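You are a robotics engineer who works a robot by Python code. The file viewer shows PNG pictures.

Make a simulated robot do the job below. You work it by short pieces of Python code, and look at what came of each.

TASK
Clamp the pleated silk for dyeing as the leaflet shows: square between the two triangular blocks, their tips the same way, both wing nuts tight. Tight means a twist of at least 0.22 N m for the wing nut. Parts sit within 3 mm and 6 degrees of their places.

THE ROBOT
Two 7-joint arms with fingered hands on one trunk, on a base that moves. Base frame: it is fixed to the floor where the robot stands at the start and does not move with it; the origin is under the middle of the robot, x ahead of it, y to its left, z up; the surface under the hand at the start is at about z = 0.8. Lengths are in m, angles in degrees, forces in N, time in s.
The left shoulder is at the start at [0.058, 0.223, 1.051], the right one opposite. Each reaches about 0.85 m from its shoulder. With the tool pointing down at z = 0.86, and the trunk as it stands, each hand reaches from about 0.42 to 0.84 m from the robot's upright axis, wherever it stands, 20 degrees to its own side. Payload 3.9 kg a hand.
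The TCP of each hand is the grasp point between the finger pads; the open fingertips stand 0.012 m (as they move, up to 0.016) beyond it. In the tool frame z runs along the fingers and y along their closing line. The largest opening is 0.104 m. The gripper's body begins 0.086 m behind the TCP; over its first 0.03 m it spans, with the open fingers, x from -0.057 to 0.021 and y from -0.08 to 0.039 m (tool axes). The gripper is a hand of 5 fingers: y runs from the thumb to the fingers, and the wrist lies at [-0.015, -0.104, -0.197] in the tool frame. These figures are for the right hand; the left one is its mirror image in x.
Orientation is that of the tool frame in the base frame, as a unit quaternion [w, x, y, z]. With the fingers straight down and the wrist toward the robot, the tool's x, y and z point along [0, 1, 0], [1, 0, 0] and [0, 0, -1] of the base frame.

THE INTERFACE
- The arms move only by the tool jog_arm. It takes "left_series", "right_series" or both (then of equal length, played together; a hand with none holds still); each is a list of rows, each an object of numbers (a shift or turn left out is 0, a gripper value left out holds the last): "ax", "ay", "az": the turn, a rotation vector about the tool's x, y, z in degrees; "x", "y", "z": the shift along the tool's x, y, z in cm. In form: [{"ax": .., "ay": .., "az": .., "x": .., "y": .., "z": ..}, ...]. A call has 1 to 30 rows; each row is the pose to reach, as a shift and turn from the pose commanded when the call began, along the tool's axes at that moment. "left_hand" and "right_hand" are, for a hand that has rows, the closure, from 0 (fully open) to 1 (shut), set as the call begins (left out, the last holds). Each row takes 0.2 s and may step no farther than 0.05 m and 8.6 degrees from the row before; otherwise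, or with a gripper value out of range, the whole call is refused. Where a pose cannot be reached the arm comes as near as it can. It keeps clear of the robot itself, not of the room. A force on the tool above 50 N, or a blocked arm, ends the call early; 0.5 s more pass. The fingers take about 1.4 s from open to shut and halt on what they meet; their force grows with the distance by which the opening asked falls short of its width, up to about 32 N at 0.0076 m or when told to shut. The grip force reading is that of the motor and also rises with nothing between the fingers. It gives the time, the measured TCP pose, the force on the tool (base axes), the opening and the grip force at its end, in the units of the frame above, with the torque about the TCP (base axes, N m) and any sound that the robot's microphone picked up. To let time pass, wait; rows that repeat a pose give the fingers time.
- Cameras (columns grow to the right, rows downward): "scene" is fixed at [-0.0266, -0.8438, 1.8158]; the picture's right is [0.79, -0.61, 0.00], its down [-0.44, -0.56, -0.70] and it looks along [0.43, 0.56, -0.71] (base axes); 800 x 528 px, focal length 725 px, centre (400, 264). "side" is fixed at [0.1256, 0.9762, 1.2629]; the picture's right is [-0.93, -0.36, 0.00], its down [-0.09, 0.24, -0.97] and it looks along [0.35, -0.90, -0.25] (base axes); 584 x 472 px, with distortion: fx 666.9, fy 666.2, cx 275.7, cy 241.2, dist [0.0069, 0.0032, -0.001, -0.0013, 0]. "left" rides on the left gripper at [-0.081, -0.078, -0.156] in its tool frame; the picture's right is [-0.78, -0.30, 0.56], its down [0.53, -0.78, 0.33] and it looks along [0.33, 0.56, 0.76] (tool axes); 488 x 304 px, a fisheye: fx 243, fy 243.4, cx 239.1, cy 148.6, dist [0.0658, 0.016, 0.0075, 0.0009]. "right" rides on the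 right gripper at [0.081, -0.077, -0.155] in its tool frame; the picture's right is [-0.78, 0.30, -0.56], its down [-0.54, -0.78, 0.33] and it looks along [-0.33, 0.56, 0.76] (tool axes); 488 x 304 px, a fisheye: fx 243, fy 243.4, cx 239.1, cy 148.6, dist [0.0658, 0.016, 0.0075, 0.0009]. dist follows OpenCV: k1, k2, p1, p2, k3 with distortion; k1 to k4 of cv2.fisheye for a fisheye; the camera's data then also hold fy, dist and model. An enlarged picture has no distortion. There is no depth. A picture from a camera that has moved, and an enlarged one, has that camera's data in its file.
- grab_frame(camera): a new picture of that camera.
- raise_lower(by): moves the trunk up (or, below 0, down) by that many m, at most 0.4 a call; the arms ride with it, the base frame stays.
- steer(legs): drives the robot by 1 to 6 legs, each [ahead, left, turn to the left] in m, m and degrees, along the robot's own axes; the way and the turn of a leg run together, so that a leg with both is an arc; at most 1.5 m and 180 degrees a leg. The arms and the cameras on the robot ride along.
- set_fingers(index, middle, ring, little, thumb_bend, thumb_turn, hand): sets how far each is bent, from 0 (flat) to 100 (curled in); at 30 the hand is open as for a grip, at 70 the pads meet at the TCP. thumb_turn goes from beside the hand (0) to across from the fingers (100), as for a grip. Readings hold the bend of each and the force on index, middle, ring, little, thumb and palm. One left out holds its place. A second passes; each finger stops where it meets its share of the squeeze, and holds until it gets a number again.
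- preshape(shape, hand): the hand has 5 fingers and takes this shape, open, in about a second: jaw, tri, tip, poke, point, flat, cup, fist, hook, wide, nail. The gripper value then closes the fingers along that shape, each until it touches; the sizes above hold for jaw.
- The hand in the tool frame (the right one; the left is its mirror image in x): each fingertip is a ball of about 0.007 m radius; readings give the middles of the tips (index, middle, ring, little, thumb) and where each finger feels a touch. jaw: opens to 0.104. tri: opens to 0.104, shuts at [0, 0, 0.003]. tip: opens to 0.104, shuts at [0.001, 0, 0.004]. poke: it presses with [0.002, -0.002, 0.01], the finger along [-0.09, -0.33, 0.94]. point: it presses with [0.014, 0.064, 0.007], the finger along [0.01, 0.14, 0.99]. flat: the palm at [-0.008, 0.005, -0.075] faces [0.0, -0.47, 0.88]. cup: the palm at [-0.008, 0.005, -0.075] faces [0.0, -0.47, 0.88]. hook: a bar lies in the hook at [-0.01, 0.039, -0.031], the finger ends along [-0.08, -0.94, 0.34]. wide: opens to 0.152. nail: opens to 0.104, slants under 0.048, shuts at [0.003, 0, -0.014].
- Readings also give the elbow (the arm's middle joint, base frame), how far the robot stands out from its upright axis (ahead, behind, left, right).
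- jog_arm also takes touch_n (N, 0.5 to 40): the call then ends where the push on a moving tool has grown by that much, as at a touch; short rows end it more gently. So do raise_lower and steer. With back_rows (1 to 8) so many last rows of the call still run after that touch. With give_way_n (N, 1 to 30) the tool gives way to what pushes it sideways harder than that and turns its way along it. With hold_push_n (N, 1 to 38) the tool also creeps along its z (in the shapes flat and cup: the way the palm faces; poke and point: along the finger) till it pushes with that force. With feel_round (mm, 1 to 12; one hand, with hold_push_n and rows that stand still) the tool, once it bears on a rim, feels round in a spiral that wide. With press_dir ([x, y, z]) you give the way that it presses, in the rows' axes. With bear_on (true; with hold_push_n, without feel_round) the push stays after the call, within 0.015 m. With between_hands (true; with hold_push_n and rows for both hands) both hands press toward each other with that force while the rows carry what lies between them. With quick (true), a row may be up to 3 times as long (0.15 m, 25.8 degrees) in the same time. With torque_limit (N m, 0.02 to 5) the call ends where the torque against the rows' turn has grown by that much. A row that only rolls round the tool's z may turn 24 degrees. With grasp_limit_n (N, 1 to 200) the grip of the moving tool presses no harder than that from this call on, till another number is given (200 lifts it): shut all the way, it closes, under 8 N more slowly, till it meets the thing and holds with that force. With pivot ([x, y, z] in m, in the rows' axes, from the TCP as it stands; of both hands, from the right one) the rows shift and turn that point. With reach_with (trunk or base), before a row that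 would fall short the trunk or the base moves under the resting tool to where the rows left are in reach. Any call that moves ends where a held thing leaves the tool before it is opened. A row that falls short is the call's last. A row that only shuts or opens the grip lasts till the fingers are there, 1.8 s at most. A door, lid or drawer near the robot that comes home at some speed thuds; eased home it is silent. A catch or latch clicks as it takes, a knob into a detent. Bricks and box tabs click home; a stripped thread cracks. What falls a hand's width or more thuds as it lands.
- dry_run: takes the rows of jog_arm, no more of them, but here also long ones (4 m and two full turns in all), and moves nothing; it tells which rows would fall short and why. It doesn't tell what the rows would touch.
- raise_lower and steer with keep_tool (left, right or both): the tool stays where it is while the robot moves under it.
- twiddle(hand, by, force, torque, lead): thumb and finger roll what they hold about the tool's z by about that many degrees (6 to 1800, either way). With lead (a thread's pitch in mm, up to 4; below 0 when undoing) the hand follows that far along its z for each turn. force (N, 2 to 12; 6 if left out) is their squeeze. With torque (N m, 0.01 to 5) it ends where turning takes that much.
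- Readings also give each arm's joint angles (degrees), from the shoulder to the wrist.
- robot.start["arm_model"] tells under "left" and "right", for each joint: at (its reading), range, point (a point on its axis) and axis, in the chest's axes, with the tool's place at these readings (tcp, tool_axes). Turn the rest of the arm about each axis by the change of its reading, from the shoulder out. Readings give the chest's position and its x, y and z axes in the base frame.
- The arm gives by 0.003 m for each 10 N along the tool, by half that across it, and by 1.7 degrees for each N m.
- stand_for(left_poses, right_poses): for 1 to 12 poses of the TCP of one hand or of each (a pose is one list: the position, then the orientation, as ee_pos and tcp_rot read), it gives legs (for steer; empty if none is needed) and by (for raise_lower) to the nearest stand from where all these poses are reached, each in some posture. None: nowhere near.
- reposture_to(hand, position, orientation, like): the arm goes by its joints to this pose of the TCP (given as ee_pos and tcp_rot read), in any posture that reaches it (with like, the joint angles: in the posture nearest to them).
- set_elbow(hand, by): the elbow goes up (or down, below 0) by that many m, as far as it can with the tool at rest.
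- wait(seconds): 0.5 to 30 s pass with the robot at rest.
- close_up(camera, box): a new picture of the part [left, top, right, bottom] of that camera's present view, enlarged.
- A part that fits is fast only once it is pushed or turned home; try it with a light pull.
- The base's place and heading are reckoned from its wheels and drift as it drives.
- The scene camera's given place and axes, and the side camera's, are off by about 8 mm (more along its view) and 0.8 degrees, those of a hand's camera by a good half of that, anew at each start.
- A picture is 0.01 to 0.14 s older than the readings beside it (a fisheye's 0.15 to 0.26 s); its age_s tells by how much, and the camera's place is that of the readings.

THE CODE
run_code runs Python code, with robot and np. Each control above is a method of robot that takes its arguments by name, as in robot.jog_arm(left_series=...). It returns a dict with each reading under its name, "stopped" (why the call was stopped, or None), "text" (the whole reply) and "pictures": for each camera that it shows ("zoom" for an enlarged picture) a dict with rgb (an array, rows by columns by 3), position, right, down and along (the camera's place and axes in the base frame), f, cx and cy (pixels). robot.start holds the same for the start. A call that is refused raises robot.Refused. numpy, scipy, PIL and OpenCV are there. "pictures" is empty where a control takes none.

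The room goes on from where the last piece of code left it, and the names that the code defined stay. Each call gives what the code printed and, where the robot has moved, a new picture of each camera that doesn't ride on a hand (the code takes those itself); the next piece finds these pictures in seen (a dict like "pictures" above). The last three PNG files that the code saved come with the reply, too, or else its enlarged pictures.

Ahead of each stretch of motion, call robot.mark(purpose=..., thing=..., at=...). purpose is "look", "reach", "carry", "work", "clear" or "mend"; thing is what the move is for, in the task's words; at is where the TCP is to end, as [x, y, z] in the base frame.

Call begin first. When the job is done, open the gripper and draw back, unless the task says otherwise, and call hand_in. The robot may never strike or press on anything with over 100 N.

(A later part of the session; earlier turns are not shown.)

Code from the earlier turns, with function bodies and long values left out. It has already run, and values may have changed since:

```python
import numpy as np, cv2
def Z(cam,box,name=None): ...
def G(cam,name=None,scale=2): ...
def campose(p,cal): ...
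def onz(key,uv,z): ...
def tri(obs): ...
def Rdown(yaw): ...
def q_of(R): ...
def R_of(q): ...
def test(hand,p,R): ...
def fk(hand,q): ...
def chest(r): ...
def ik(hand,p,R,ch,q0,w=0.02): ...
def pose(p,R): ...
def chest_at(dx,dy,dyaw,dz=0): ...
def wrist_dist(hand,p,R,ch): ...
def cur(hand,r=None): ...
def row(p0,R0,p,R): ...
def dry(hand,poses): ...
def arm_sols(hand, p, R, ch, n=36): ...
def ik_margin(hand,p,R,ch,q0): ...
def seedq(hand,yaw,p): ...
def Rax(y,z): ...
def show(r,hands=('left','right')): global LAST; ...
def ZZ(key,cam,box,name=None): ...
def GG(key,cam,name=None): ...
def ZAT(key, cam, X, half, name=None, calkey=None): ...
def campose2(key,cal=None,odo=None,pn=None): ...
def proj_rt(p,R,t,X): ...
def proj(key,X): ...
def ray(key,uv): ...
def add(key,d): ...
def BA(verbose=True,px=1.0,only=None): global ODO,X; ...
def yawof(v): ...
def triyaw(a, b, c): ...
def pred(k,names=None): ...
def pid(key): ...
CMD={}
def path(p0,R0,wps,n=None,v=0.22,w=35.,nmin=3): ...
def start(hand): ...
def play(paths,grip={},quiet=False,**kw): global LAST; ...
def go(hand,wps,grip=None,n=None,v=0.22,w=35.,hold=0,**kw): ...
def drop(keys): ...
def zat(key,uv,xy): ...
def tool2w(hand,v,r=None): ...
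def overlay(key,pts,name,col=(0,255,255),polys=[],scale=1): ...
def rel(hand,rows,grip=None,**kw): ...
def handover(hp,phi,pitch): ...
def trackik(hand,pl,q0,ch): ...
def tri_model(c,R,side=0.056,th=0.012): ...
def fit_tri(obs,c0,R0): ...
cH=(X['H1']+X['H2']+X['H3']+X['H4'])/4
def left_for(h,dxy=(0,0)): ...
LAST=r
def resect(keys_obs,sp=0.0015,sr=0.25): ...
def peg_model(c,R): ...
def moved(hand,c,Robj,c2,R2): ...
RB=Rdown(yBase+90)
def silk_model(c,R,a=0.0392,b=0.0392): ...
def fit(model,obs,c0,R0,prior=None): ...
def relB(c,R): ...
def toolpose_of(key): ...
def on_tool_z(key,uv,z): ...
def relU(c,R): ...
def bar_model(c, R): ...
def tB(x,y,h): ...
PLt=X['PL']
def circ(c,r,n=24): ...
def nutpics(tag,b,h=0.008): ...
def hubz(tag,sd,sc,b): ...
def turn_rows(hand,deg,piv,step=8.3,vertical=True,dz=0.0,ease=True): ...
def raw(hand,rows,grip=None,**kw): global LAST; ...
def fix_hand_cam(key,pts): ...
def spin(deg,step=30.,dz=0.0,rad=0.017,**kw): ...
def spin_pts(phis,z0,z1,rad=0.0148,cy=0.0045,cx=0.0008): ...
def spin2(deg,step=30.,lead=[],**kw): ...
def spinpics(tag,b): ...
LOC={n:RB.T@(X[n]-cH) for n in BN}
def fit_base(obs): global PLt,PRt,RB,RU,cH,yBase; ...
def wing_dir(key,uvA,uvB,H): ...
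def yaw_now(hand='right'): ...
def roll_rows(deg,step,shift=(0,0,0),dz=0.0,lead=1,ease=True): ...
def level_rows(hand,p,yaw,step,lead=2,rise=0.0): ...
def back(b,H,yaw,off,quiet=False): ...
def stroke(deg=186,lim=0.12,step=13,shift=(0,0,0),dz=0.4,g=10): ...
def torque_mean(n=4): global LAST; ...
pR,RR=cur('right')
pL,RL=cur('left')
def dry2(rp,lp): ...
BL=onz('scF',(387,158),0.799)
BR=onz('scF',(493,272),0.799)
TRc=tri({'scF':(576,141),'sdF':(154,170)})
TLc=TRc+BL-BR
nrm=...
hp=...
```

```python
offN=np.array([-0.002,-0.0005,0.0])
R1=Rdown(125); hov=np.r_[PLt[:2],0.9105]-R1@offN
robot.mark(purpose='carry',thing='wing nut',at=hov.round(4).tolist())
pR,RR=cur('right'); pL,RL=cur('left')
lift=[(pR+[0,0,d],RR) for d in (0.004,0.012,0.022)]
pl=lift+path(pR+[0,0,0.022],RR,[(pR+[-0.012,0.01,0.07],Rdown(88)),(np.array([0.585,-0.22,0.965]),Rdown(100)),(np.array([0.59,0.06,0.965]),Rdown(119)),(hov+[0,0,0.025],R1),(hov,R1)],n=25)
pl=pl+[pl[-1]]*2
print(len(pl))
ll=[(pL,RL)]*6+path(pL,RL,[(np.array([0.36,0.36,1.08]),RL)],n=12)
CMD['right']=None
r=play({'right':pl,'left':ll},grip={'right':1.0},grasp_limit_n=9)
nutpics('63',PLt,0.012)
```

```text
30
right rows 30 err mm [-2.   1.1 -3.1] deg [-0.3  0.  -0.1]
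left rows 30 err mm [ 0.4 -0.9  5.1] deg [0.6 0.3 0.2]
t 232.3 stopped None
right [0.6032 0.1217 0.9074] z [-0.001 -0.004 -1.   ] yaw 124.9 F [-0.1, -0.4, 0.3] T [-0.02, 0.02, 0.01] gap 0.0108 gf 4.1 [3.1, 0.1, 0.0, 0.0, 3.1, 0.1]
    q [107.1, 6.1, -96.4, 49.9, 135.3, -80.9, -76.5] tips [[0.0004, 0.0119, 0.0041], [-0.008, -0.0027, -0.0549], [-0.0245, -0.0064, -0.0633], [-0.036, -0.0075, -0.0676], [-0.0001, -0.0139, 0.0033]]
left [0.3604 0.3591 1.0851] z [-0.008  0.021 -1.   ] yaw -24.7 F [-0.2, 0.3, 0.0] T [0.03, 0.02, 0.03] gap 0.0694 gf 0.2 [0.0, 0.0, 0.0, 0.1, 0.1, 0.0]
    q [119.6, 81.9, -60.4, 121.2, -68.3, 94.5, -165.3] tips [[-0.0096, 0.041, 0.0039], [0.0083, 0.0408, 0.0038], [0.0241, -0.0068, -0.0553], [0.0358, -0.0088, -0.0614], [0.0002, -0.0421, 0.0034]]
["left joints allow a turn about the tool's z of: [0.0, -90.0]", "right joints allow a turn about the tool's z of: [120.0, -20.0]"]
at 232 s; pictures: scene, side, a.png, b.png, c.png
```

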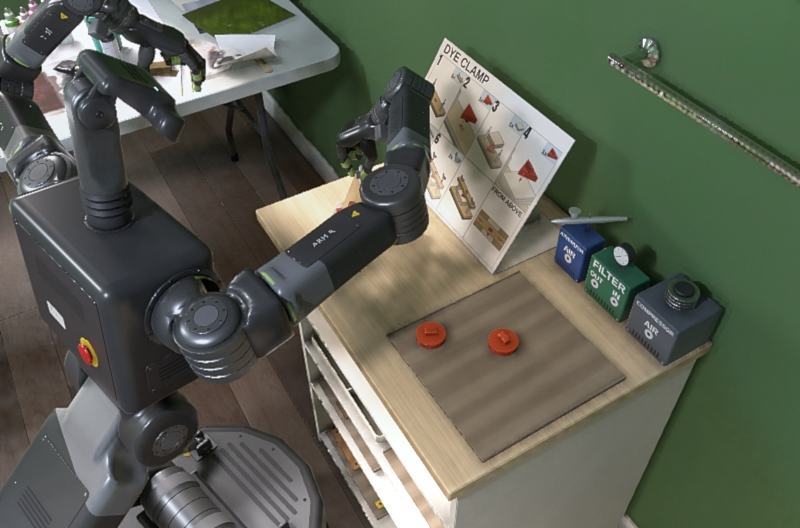

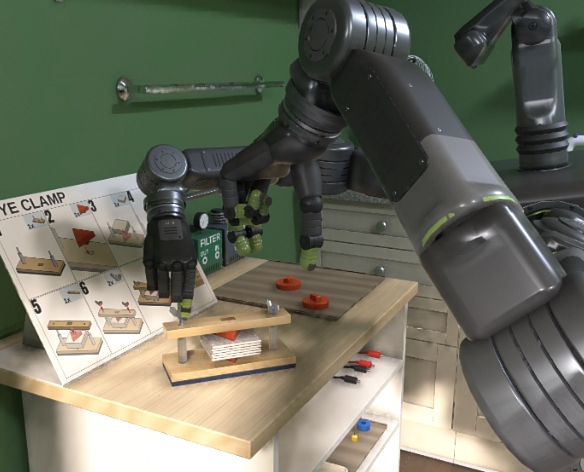

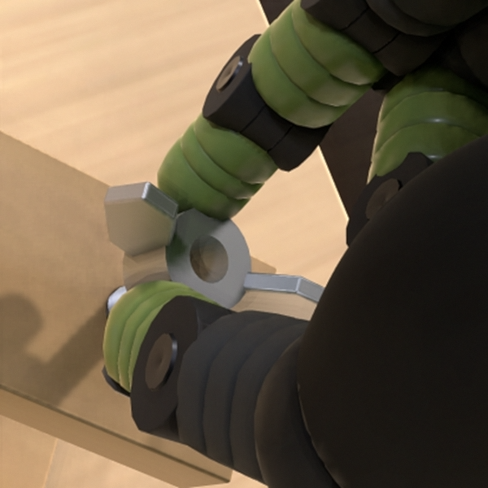

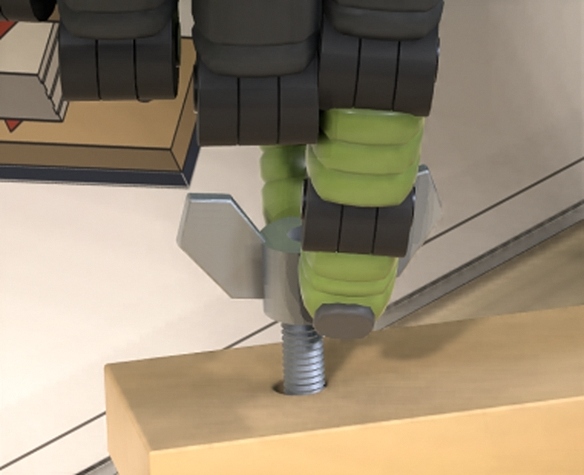

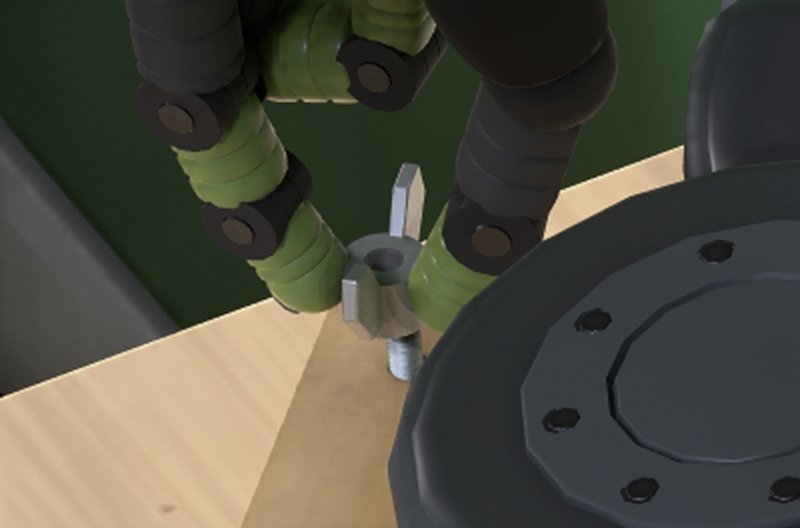

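```python
h=hubz('63',(310,234),(385,260),PLt)
print(proj('sd63',PLt),proj('sc63',PLt),proj('sd63',PLt-[0,0,0.0102]),proj('sc63',PLt-[0,0,0.0102]))
p,R=cur('right'); print('hub in tool (by fixed cams)',R.T@(h-p)*1000)
print(on_tool_z('r63',(209,259),0.0023))
ZAT('l63','left',PLt+[0,0,0.01],14,'a.png'); print(proj('l63',PLt),proj('l63',h))
low=p-[0,0,0.011]
print(dry('right',[(low,Rdown(y)) for y in (125,100,70,40,10,-20,-45,-65)]))
```

```text
hub top rel bolt tip [-2.38  0.92 13.74] gap to bar 12.35
[[301.9531 320.3974]] [[403.5941 320.7457]] [[304.5188 387.1509]] [[406.4599 367.5005]]
hub in tool (by fixed cams) [-1.6267 -0.4324  3.0711]
[-3.8295  0.862   2.3   ]
[[264.0936 275.5945]] [[246.6846 244.8352]]
right hand would fall short: row 8 (row 8: the arm is stretched; short by 0.002 m and 143.0 degrees; another posture of the arm reaches the last pose; with reach_with the robot looks for a place from which the rows are in reach)
right fingertips at the last pose, as now bent (base frame): [[0.61, 0.112, 0.893], [0.595, 0.121, 0.952], [0.578, 0.117, 0.96], [0.568, 0.113, 0.965], [0.598, 0.135, 0.894]]
at 232 s; pictures: scene, side, a.png
```

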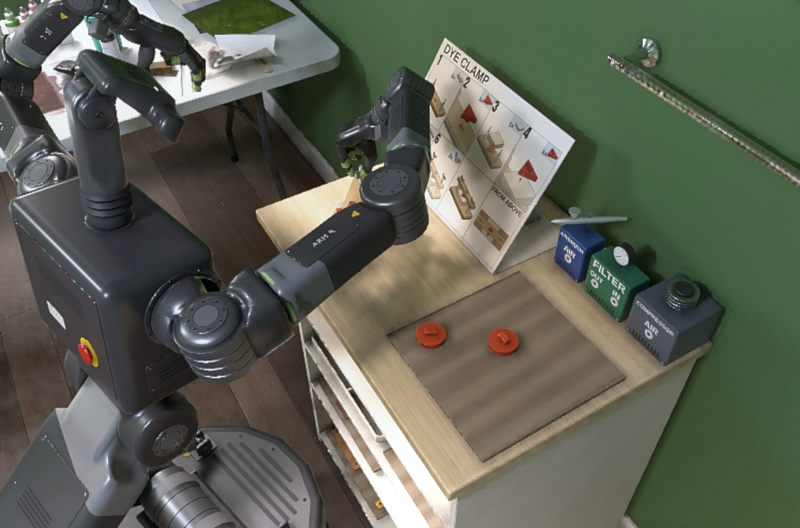

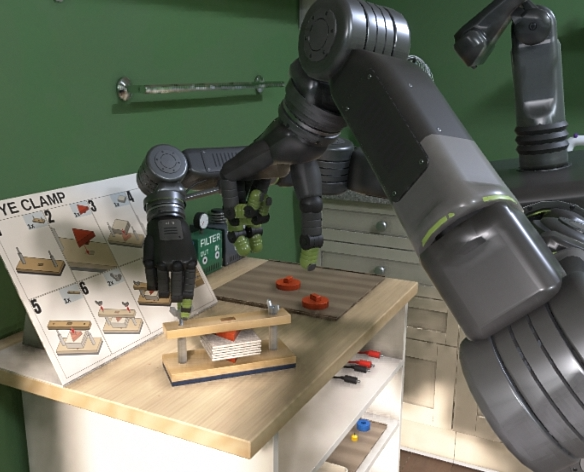

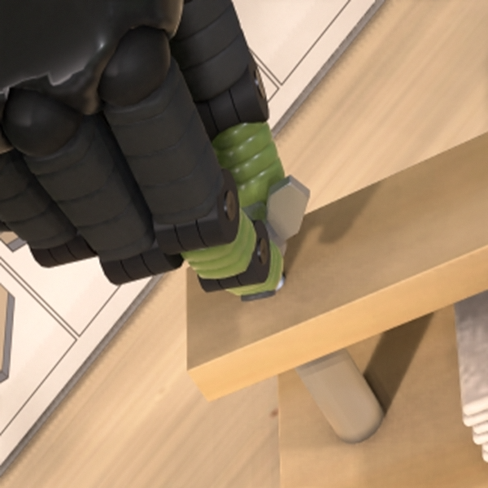

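```python
p,R=cur('right'); d=R.T@np.array([0.0024,-0.0009,-0.0008])*100
r=raw('right',[dict(x=d[0]*k,y=d[1]*k,z=d[2]*k) for k in (0.5,1,1)])
nutpics('64',PLt,0.012)
```

```text
t 233.2 stopped None
right [0.6064 0.1206 0.9065] z [-0.001 -0.004 -1.   ] yaw 124.9 F [0.2, 0.3, -0.4] T [0.02, -0.02, 0.04] gap 0.0079 gf 4.5 [3.4, 0.0, 0.1, 0.0, 3.1, 0.1]
    q [106.9, 5.6, -96.2, 48.5, 135.2, -81.6, -77.1] tips [[0.0009, 0.0123, 0.0052], [-0.0081, -0.0035, -0.0547], [-0.0245, -0.0064, -0.0633], [-0.036, -0.0075, -0.0676], [0.0012, -0.0133, 0.0034]]
["right joints allow a turn about the tool's z of: [120.0, -20.0]"]
at 233 s; pictures: scene, side, a.png, b.png, c.png
```

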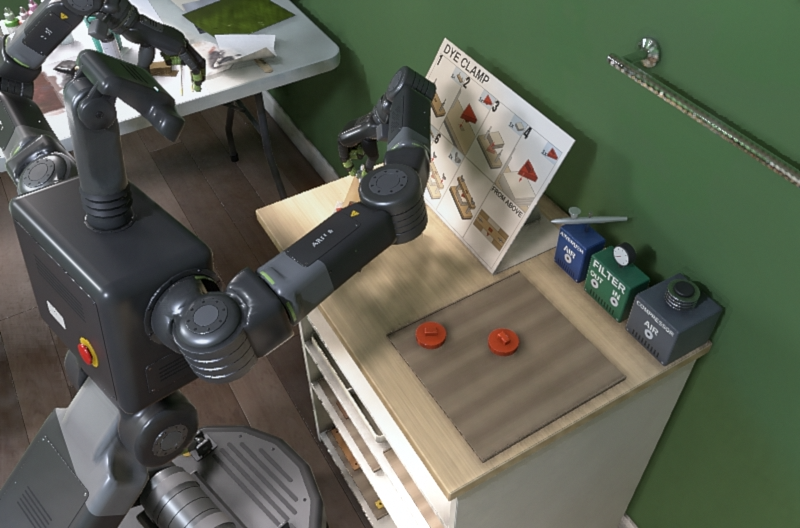

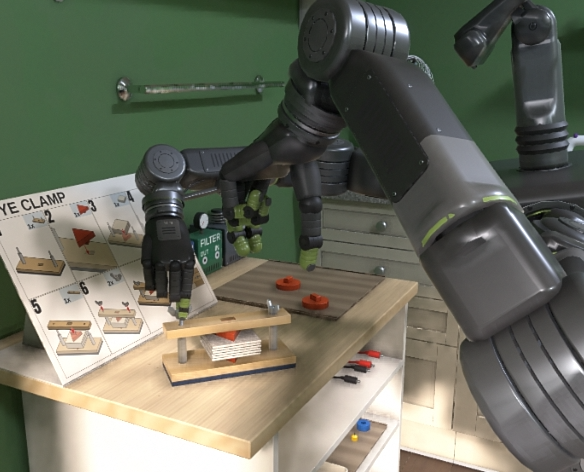

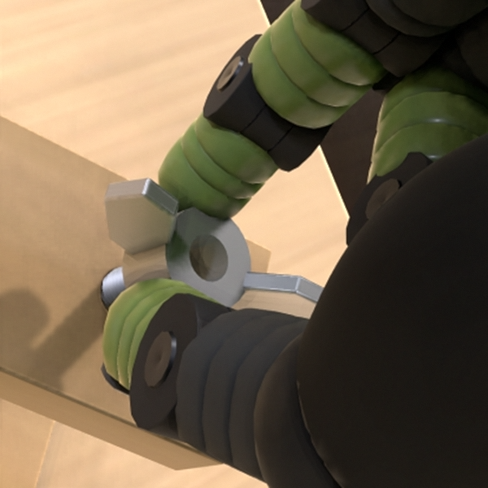

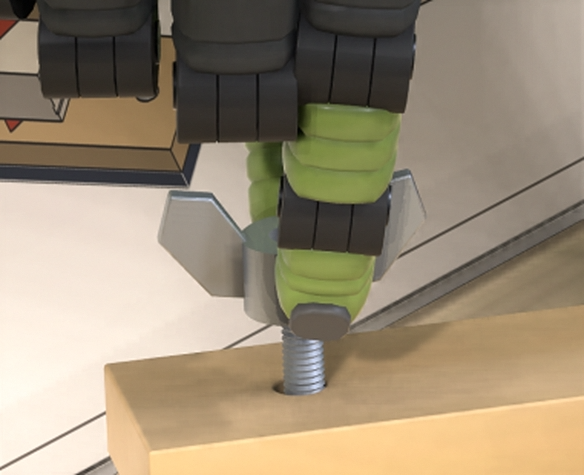

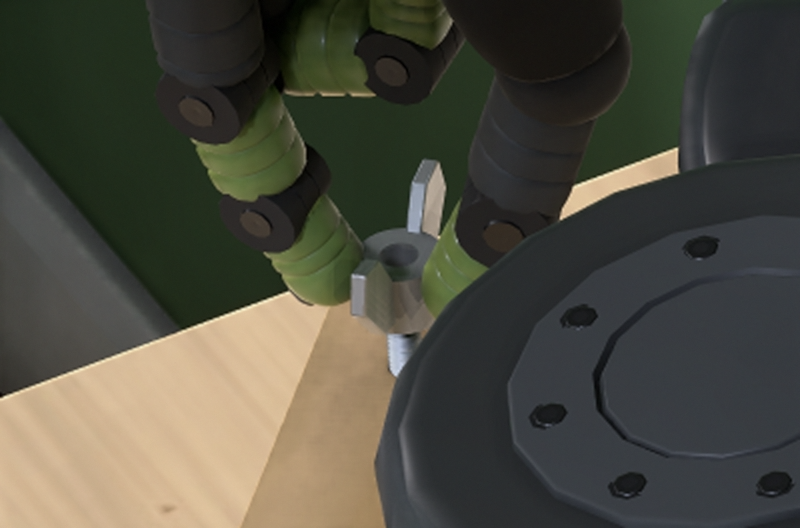

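```python
h=hubz('64',(293,233),(399,254),PLt)
p,R=cur('right'); print('hub in tool (by fixed cams)',R.T@(h-p)*1000)
for hh in (0.0135,0.002): print(proj('sd64',PLt+[0,0,hh]),proj('sc64',PLt+[0,0,hh]))
print(LAST['text'])
```

```text
hub top rel bolt tip [ 0.45  0.89 13.56] gap to bar 12.18
hub in tool (by fixed cams) [-1.9292  0.6548  2.3397]
[[298.538  231.5414]] [[399.7576 258.1522]]
[[301.4486 307.27  ]] [[403.0289 311.5241]]
clock: 233.2
left_ee_pos: [0.3603, 0.3582, 1.0849]
left_tcp_rot: [-0.011, 0.842, 0.539, 0.002]
left_force: [0.4, -0.2, 0.1]
left_ft_torque: [-0.02, 0.03, -0.01]
left_finger_gap: 0.0694
left_grasp_force: 0.0
left_shape: tri
left_bend: [44.0, 44.0, 95.0, 96.0, 43.0, 99.0]
left_finger forces: [0.0, 0.1, 0.0, 0.1, 0.0, 0.0]
left_fingertips: [[-0.0096, 0.041, 0.0039], [0.0083, 0.0408, 0.0038], [0.0241, -0.0068, -0.0553], [0.0358, -0.0088, -0.0614], [0.0002, -0.0421, 0.0034]]
left_joint angles: [119.6, 82.0, -60.4, 121.1, -68.4, 94.5, -165.4]
left_elbow: [0.0981, 0.5582, 1.0866]
right_ee_pos: [0.6064, 0.1206, 0.9065]
right_tcp_rot: [-0.001, -0.3, 0.954, -0.002]
right_force: [0.2, 0.3, -0.4]
right_ft_torque: [0.02, -0.02, 0.04]
right_finger_gap: 0.0079
right_grasp_force: 4.5
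right_shape: tip
right_bend: [65.0, 98.0, 100.0, 100.0, 66.0, 100.0]
right_finger forces: [3.4, 0.0, 0.1, 0.0, 3.1, 0.1]
right_fingertips: [[0.0009, 0.0123, 0.0052], [-0.0081, -0.0035, -0.0547], [-0.0245, -0.0064, -0.0633], [-0.036, -0.0075, -0.0676], [0.0012, -0.0133, 0.0034]]
right_touch: [[-0.0002, 0.0069, 0.0044], -, -, -, [-0.0013, -0.0075, 0.0029]]
right_joint angles: [106.9, 5.6, -96.2, 48.5, 135.2, -81.6, -77.1]
right_elbow: [0.4705, -0.1823, 1.099]
right joints allow a turn about the tool's z of: [120.0, -20.0]
trunk travel left (down, up): [-0.178, 0.213]
robot x, y, heading: [0.0603, 0.0059, 7.6]
stands out: [0.678, 0.422, 0.617, 0.305]
chest position: [0.0768, 0.0074, 1.0618]
chest axes: [[0.9781, 0.1315, -0.1616], [-0.1336, 0.991, -0.0019], [0.1599, 0.0234, 0.9869]]
at 233 s; pictures: none, as the robot has not moved
```

```python
p,R=cur('right'); d=R.T@np.array([-0.0003,-0.0006,0])*100
r=raw('right',[dict(x=d[0],y=d[1],z=z) for z in (0.1,0.25,0.4,0.55,0.7,0.82,0.94,1.04,1.1)],touch_n=2.5)
nutpics('65',PLt,0.012)
```

```text
t 235.8 stopped stopped in row 9 (right hand): the force on the tool changed by as much as was asked; the commanded pose now lies on the row's line, as far along as the tool got
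right [0.6052 0.12   0.8965] z [-0.001 -0.004 -1.   ] yaw 124.9 F [-0.7, -2.3, 0.6] T [0.0, 0.0, 0.02] gap 0.0109 gf 6.8 [5.9, 0.1, 0.1, 0.1, 6.6, 0.1]
    q [105.9, 5.8, -96.2, 49.0, 134.5, -80.8, -77.3] tips [[0.001, 0.0117, 0.0044], [-0.0079, -0.0029, -0.0577], [-0.025, -0.0039, -0.0654], [-0.0364, -0.006, -0.0701], [0.0012, -0.0133, 0.0034]]
["right joints allow a turn about the tool's z of: [120.0, -20.0]", "stopped in row 9 (right hand): the force on the tool changed by as much as was asked; the commanded pose now lies on the row's line, as far along as the tool got"]
at 236 s; pictures: scene, side, a.png, b.png, c.png
```

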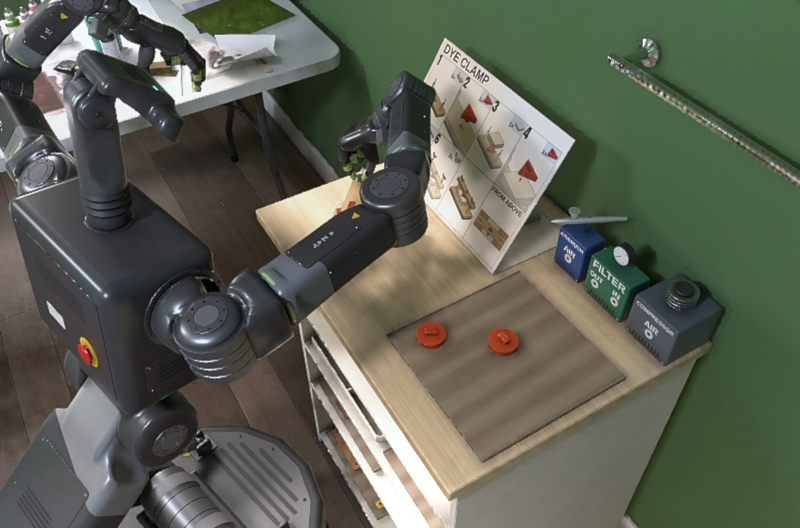

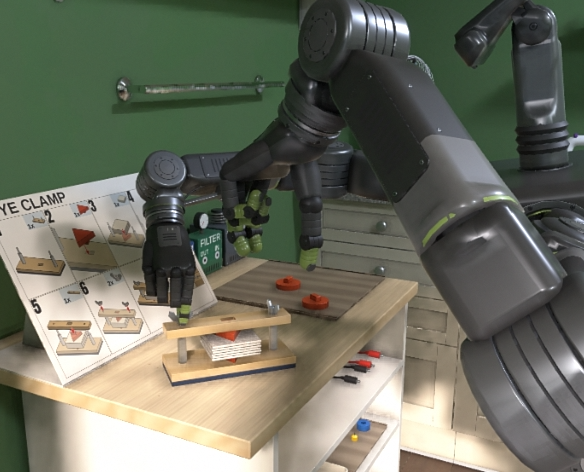

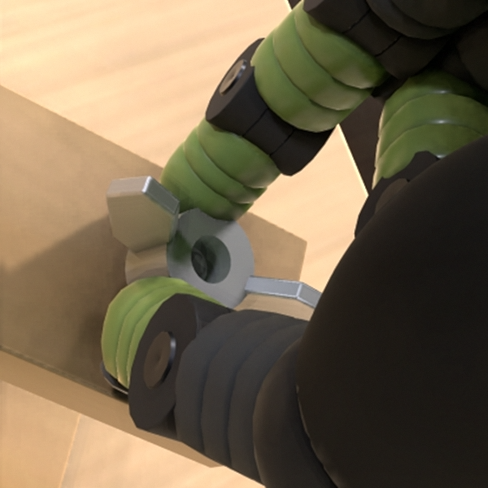

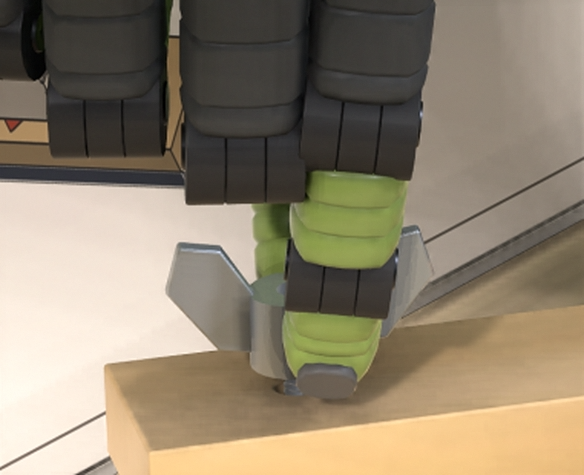

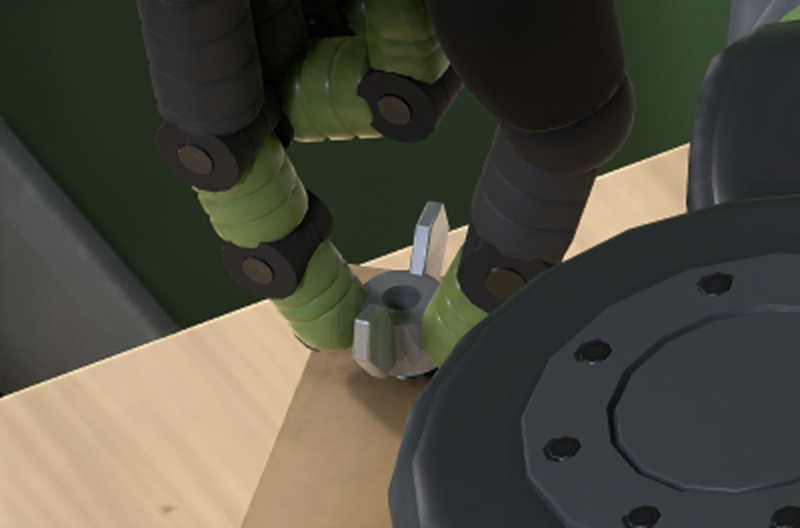

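```python
h=hubz('65',(300.5,290),(402,298),PLt)
p,R=cur('right'); print('hub in tool (by fixed cams)',R.T@(h-p)*1000, 'bolt in tool',R.T@(PLt-p)*1000)
print(on_tool_z('r65',(211,259),0.0013))
piv=[-0.0022,-0.0003,0]
rows=turn_rows('right',182,piv); print(len(rows),rows[10],rows[-1])
print(robot.dry_run(right_series=turn_rows('right',176,piv))['text'])
```

```text
hub top rel bolt tip [0.02 0.16 4.74] gap to bar 3.35
hub in tool (by fixed cams) [-2.4841  0.1086  1.1673] bolt in tool [-2.3934  0.0018  5.903 ]
[-3.6045  0.5283  1.3   ]
22 {'x': -0.25383280368069694, 'y': 0.1894388001527318, 'z': -0.0013979923579790561, 'ax': -0.2827937819523838, 'ay': 0.2926205929082581, 'az': 90.99909011009669} {'x': -0.43881535897413204, 'y': -0.06766331263625704, 'z': -0.0011461057045201982, 'ax': 0.5531570679947726, 'ay': -0.5723787421721972, 'az': -177.99822021535394}
every row is in reach
right fingertips at the last pose, as now bent (base frame): [[0.618, 0.115, 0.893], [0.601, 0.12, 0.955], [0.588, 0.11, 0.962], [0.577, 0.104, 0.966], [0.602, 0.133, 0.894]]
at 236 s; pictures: scene, side
```

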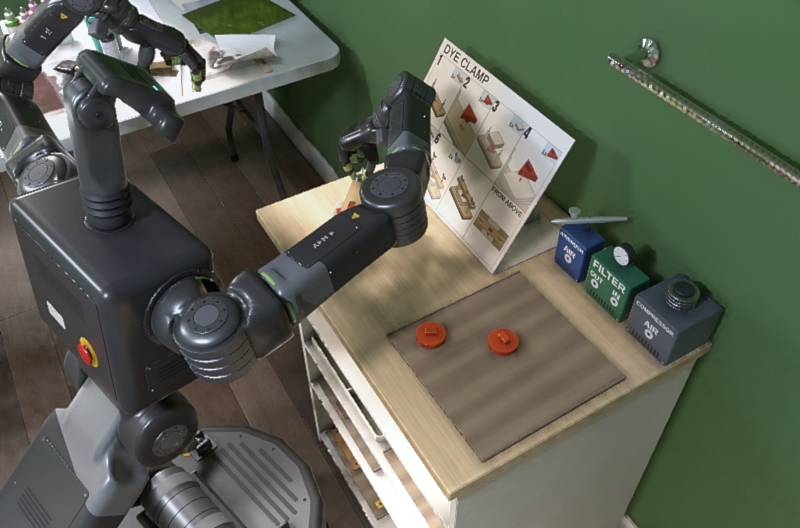

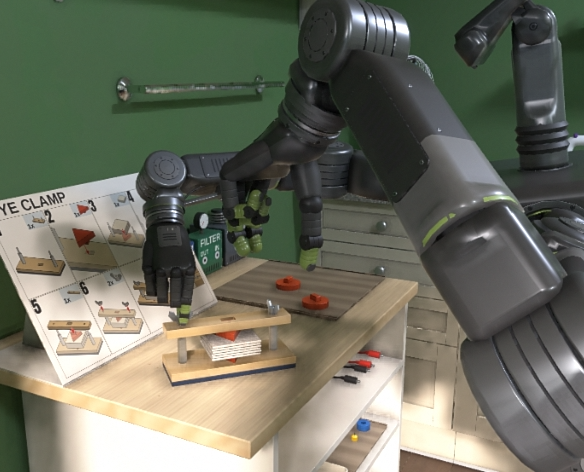

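```python
robot.mark(purpose='work',thing='wing nut',at=[round(PLt[0],4),round(PLt[1],4),0.896])
r=raw('right',turn_rows('right',178,[-0.0023,-0.0001,0]),hold_push_n=3)
nutpics('66',PLt,0.008)
```

```text
t 240.7 stopped None
right [0.6127 0.1249 0.8936] z [ 0.013  0.    -1.   ] yaw -53.1 F [3.1, 4.5, 3.9] T [0.02, -0.01, 0.05] gap 0.0109 gf 9.2 [7.1, 0.1, 0.0, 0.1, 7.6, 0.0]
    q [129.6, -19.3, -134.0, 61.3, 113.3, -85.2, 125.0] tips [[0.002, 0.0085, 0.003], [-0.0081, -0.0026, -0.0593], [-0.0256, -0.0055, -0.0646], [-0.0377, -0.0063, -0.0706], [0.0011, -0.0116, 0.0027]]
["right joints allow a turn about the tool's z of: [0.0, -200.0]"]
at 241 s; pictures: scene, side, a.png, b.png, c.png
```

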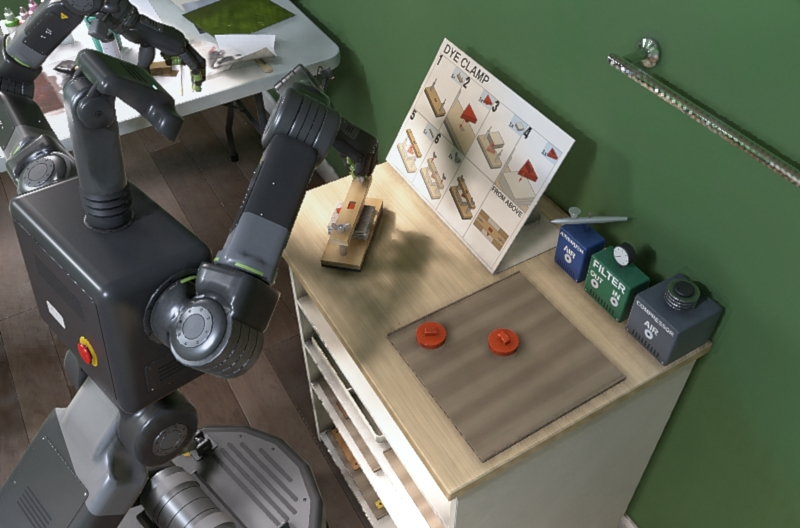

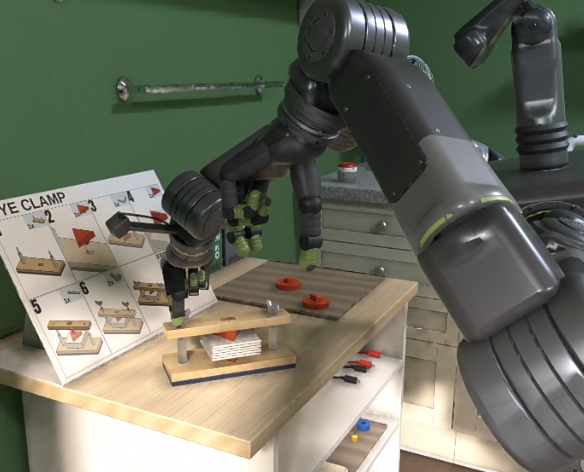

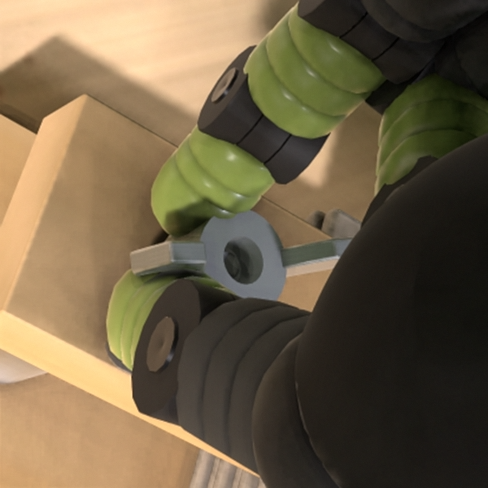

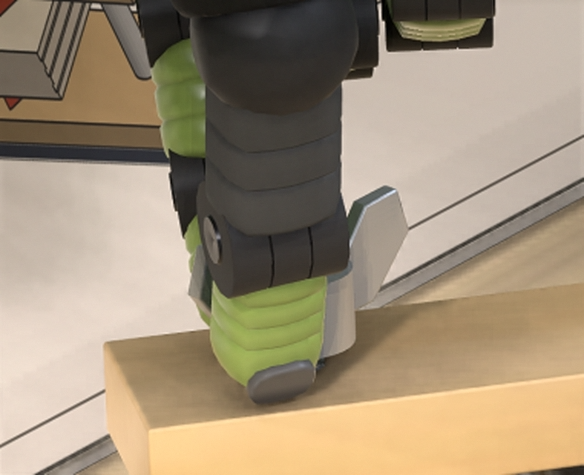

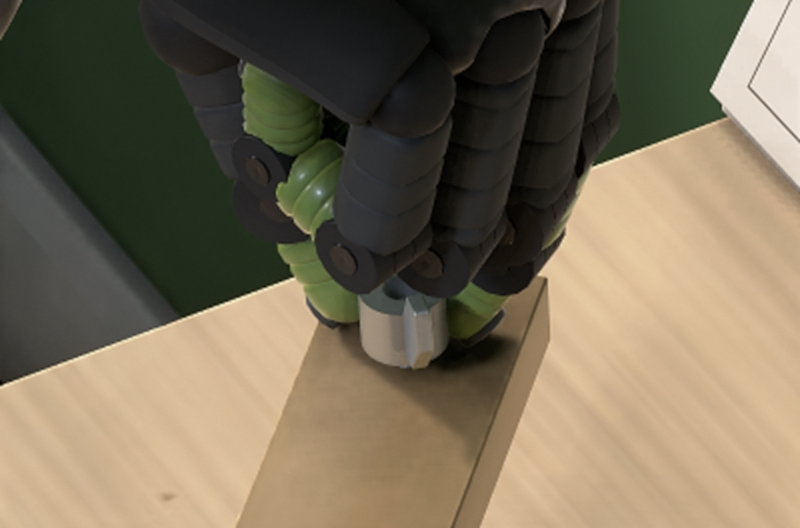

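```python
p,R=cur('right'); print('bolt in tool',R.T@(PLt-p)*1000)
for z in(-0.001,0,0.001): print(z,on_tool_z('r66',(243,258),z),on_tool_z('r66',(150,256),z-0.009))
for hh in (0.0047,0.0043): print(proj('sd66',PLt+[0,0,hh]),proj('sc66',PLt+[0,0,hh]),proj('sc66',PLt+[0,0,hh-0.011]))
w=tri({'sd66':(387,187),'sc66':(416,300)}); print((w-PLt)*1000,np.degrees(np.arctan2(*(w-PLt)[1::-1])))
print(zat('sd66',(387,187),PLt[:2]+0.0155*np.array([np.cos(np.radians(255)),np.sin(np.radians(255))]))-PLt)
```

```text
bolt in tool [-6.5964 -0.5126  2.94  ]
-0.001 [-7.1747  2.1338 -1.    ] [ 10.8512  -9.2526 -10.    ]
0 [-7.7324  2.6484  0.    ] [10.3776 -8.7816 -9.    ]
0.001 [-8.29    3.1631  1.    ] [ 9.9041 -8.3106 -8.    ]
[[300.7903 267.9856]] [[402.2642 287.0466]] [[405.3675 337.6779]]
[[300.8915 270.6206]] [[402.3776 288.8972]] [[405.4797 339.5089]]
[ -6.6098 -13.6419  13.391 ] -115.85134601184978
[-0.0057 -0.0159  0.0122]
at 241 s; pictures: none, as the robot has not moved
```

```python
H=PLt[2]+0.0044
tg=back(PLt,H,106,np.array([0.0015,0.0005,0.0035]))
print((cur('right')[0]-np.r_[PLt[:2],H])*1000)
spinpics('67',PLt)
```

```text
Traceback (most recent call last):
  File "code128", line 2, in <module>
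    tg=back(PLt,H,106,np.array([0.0015,0.0005,0.0035]))
  File "code101", line 13, in back
    r=raw('right',level_rows('right',tg,yaw,21,lead=1,rise=2.5),grip=0.48); print('off target',((cur('right')[0]-tg)*1000).round(1)); return tg
  File "code89", line 14, in raw
    r=robot.jog_arm(**a,**kw); CMD[hand]=None; show(r,[hand])
Refused: row 2 steps farther than a row can; nothing moved
at 241 s; pictures: scene, side
```

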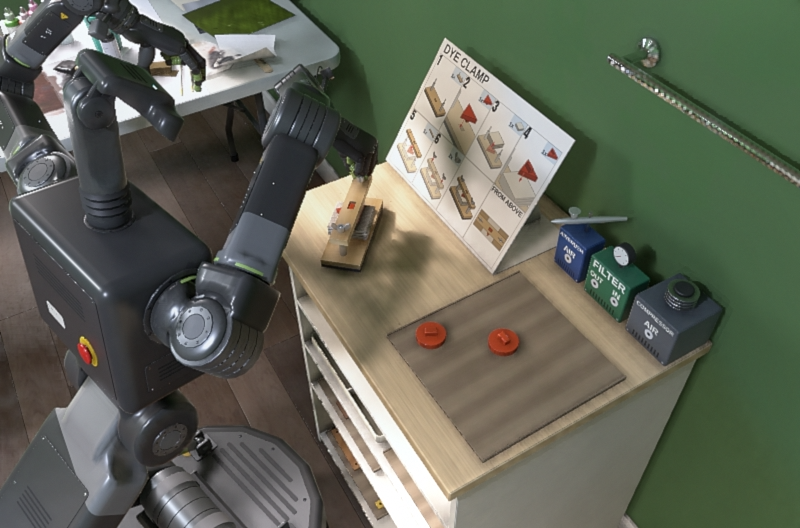

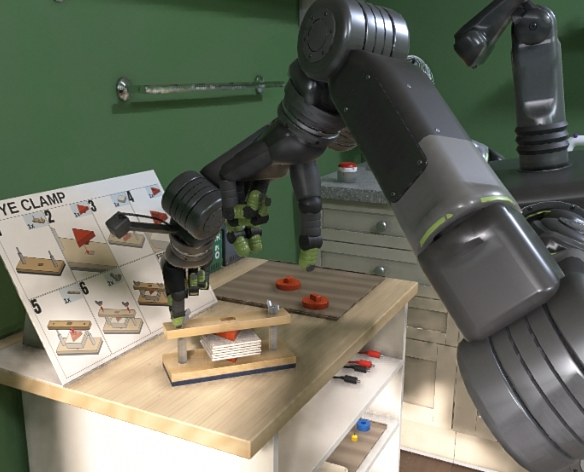

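```python
def back2(b,H,yaw,off,step=21,grip=0.48):
    p0,R0=cur('right'); tg=np.r_[b[:2],H]+off; d=R0.T@(tg-p0)*100; deg=yaw_now()-yaw
    rows=[dict(x=d[0]*k,y=d[1]*k,z=d[2]*k,az=a) for k,a in((0.1,0),(0.55,-6),(1,-14))]
    N=int(np.ceil((abs(deg)-14)/step)); w=np.ones(N+1); w[0]=0.7; w[-1]=0.5; u=np.cumsum(w)/w.sum()
    rows+=[dict(x=d[0],y=d[1],z=d[2],az=-14+(deg+14)*k) for k in u]
    raw('right',[{k:float(v) for k,v in r.items()} for r in rows],grip=grip); print('TCP rel hub top',((cur('right')[0]-np.r_[b[:2],H])*1000).round(1))
back2(PLt,H,106,np.array([0.0015,0.0005,0.0035]))
spinpics('67',PLt)
```

```text
t 245.7 stopped None
right [0.6055 0.1196 0.8973] z [-0.003  0.004 -1.   ] yaw 106.4 F [0.4, -0.3, 0.5] T [0.0, 0.01, 0.01] gap 0.0547 gf 0.1 [0.1, 0.0, 0.0, 0.0, 0.0, 0.1]
    q [98.9, 13.3, -81.2, 64.0, 114.0, -72.9, -50.7] tips [[0.0005, 0.0359, 0.0036], [-0.01, -0.0041, -0.0464], [-0.0249, -0.0066, -0.056], [-0.0357, -0.0079, -0.0618], [-0.0004, -0.0353, 0.0031]]
["right joints allow a turn about the tool's z of: [190.0, -40.0]"]
TCP rel hub top [-1.7 -1.7  2.3]
at 246 s; pictures: scene, side, a.png, b.png, c.png
```

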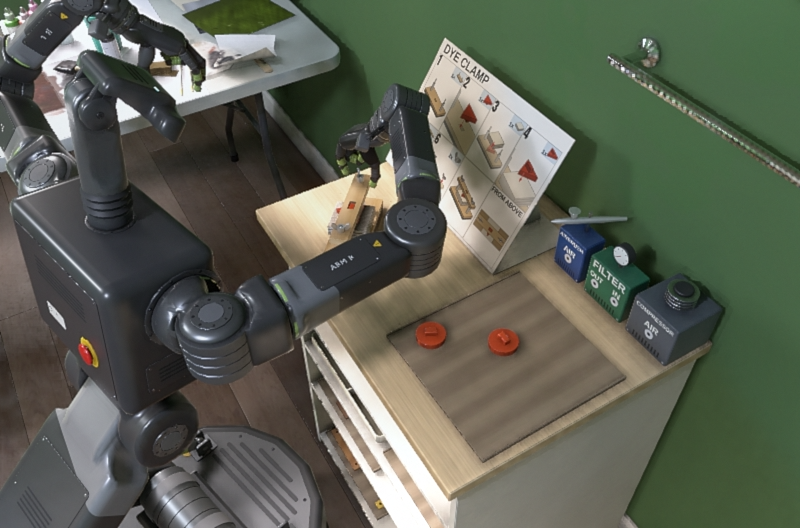

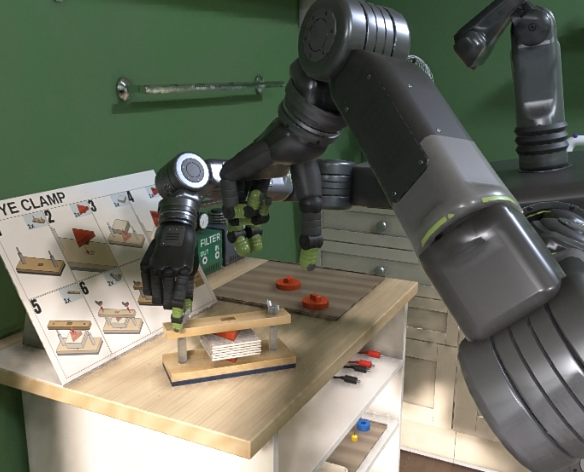

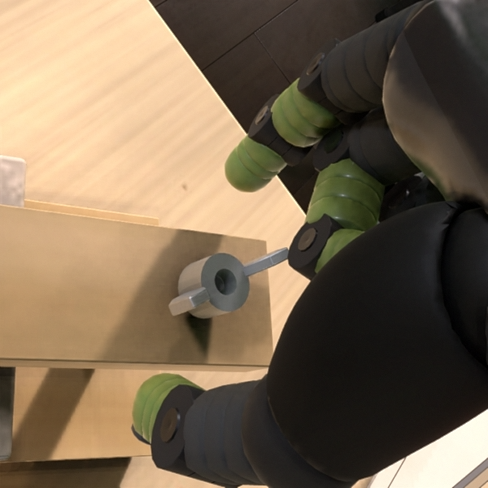

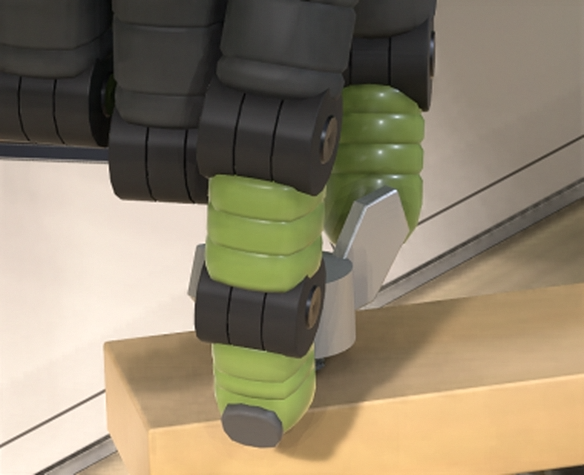

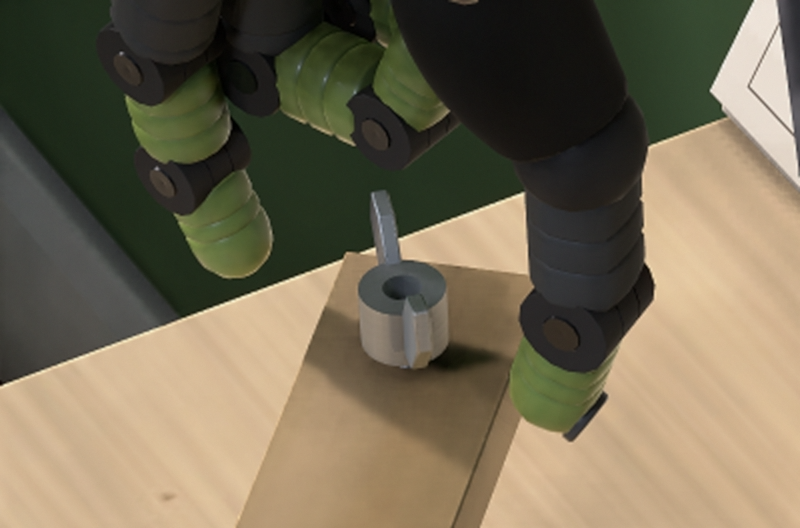

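```python
print(on_tool_z('r67',(226,282),0.0025), wing_dir('r67',(176,305),(283,254),H))
def stroke2(deg,lim=0.12,step=13,shift=(0,0,0),drift=(0,0,0),g=10,lead=3):
    p0,R0=cur('right'); s=np.array(shift,float)/10; dr=R0.T@np.array(drift,float)/10
    N=int(np.ceil(abs(deg)/step)); w=np.ones(N+1); w[0]=w[-1]=0.5; u=np.cumsum(w)/w.sum()
    rows=[dict(x=s[0],y=s[1],z=s[2])]*lead+[dict(x=s[0]+dr[0]*k,y=s[1]+dr[1]*k,z=s[2]+dr[2]*k,az=deg*k) for k in u]
    r=raw('right',[{k:float(v) for k,v in q.items()} for q in rows],grip=1.0,grasp_limit_n=g,torque_limit=lim)
    print('TCP rel bolt',((cur('right')[0]-PLt)*1000).round(1)); return r
r=stroke2(164,shift=(-2.1,1.0,-1.0),drift=(-1.6,-1.6,0))
spinpics('68',PLt)
```

```text
[-4.9337  0.7515  2.5   ] 65.03269748915672
t 249.6 stopped None
right [0.6063 0.1196 0.8971] z [ 0.009 -0.002 -1.   ] yaw -58.3 F [3.3, -0.7, -0.2] T [-0.01, -0.01, 0.0] gap 0.0177 gf 10.1 [7.6, 0.0, 0.1, 0.0, 4.7, 0.0]
    q [109.1, -10.1, -97.2, 59.8, 74.8, -112.5, 130.1] tips [[0.0012, 0.012, 0.0036], [-0.0078, -0.0018, -0.0578], [-0.0252, -0.0044, -0.0652], [-0.0369, -0.0051, -0.07], [0.0001, -0.0131, 0.0018]]
["right joints allow a turn about the tool's z of: [20.0, -200.0]"]
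TCP rel bolt [-0.9 -1.7  6.5]
at 250 s; pictures: scene, side, a.png, b.png, c.png
```

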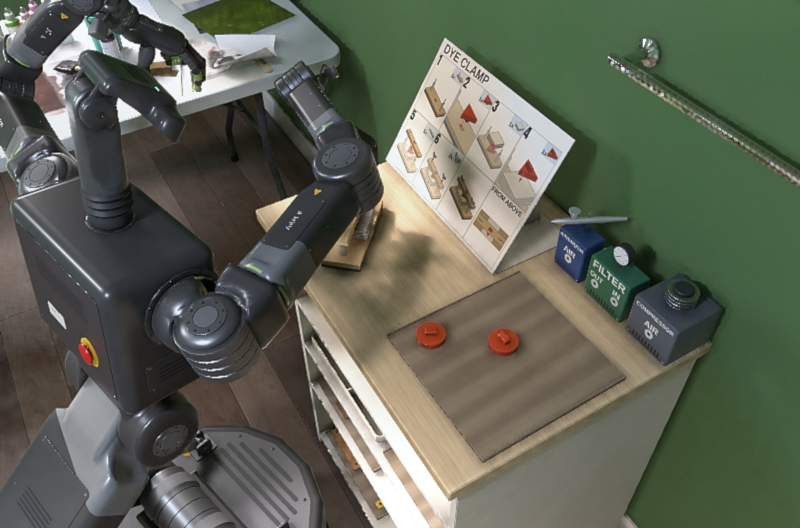

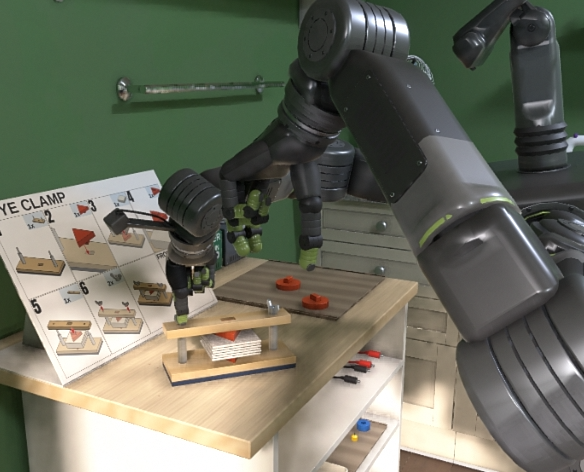

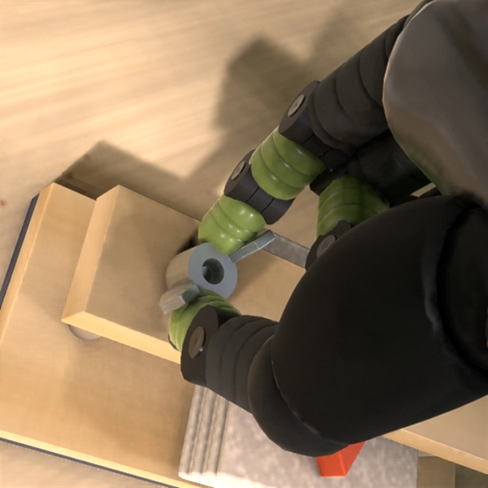

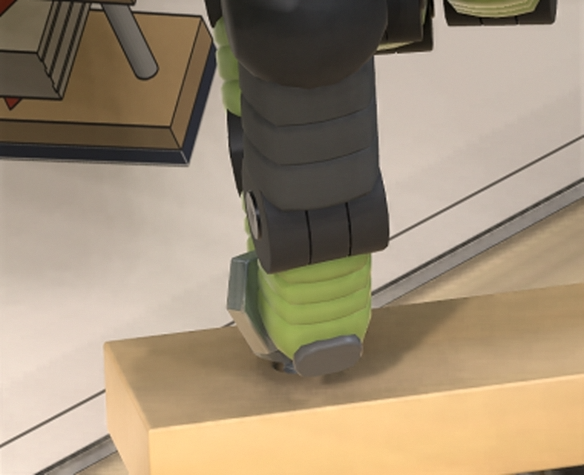

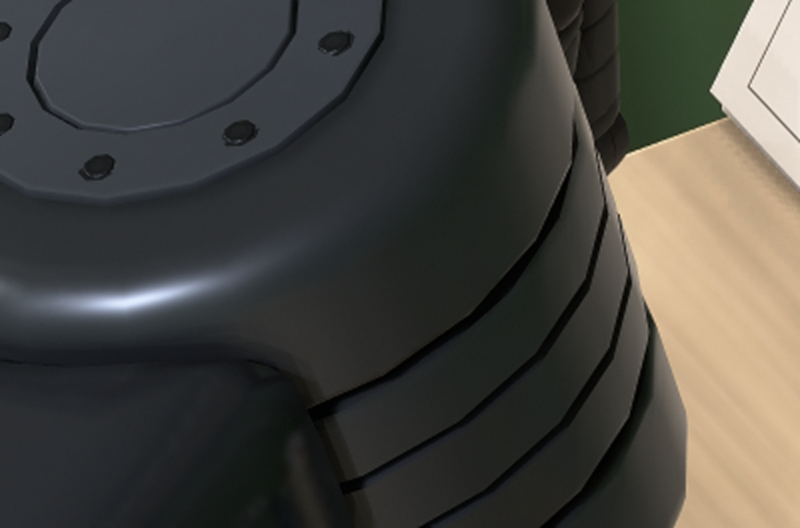

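```python
H=PLt[2]+0.0040
wd=wing_dir('r68',(170,303),(266,236),H); print('wing',wd,'yaw',yaw_now())
def back3(yaw,drift=(0,0,0),step=21,grip=0.48):
    p0,R0=cur('right'); dr=R0.T@np.array(drift,float)/10; deg=yaw_now()-yaw
    N=int(np.ceil(abs(deg)/step)); w=np.ones(N+1); w[0]=w[-1]=0.5; u=np.cumsum(w)/w.sum()
    rows=[dict(z=-0.05)]+[dict(x=dr[0]*k,y=dr[1]*k,z=dr[2]*k-0.15*min(1,(1-k)*4),az=deg*k) for k in u]
    raw('right',[{k:float(v) for k,v in q.items()} for q in rows],grip=grip); print('TCP rel bolt',((cur('right')[0]-PLt)*1000).round(1))
y1=min(wd+40,130); print(y1)
back3(y1,drift=(1.6,1.6,0))
spinpics('69',PLt)
```

```text
wing 88.77016991782102 yaw -58.314977022275684
128.77016991782102
t 253.6 stopped None
right [0.6076 0.1205 0.897 ] z [-0.     0.006 -1.   ] yaw 129.4 F [-0.4, 0.1, 0.8] T [0.0, 0.02, 0.01] gap 0.0536 gf 0.1 [0.0, 0.0, 0.1, 0.0, 0.0, 0.0]
    q [98.1, 3.1, -77.0, 44.6, 116.8, -91.0, -78.2] tips [[0.0004, 0.0338, 0.0044], [-0.0092, -0.0035, -0.0462], [-0.0253, -0.0076, -0.0548], [-0.0361, -0.0087, -0.062], [0.0, -0.0349, 0.003]]
["right joints allow a turn about the tool's z of: [210.0, -20.0]"]
TCP rel bolt [ 0.4 -0.8  6.4]
at 254 s; pictures: scene, side, a.png, b.png, c.png
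```

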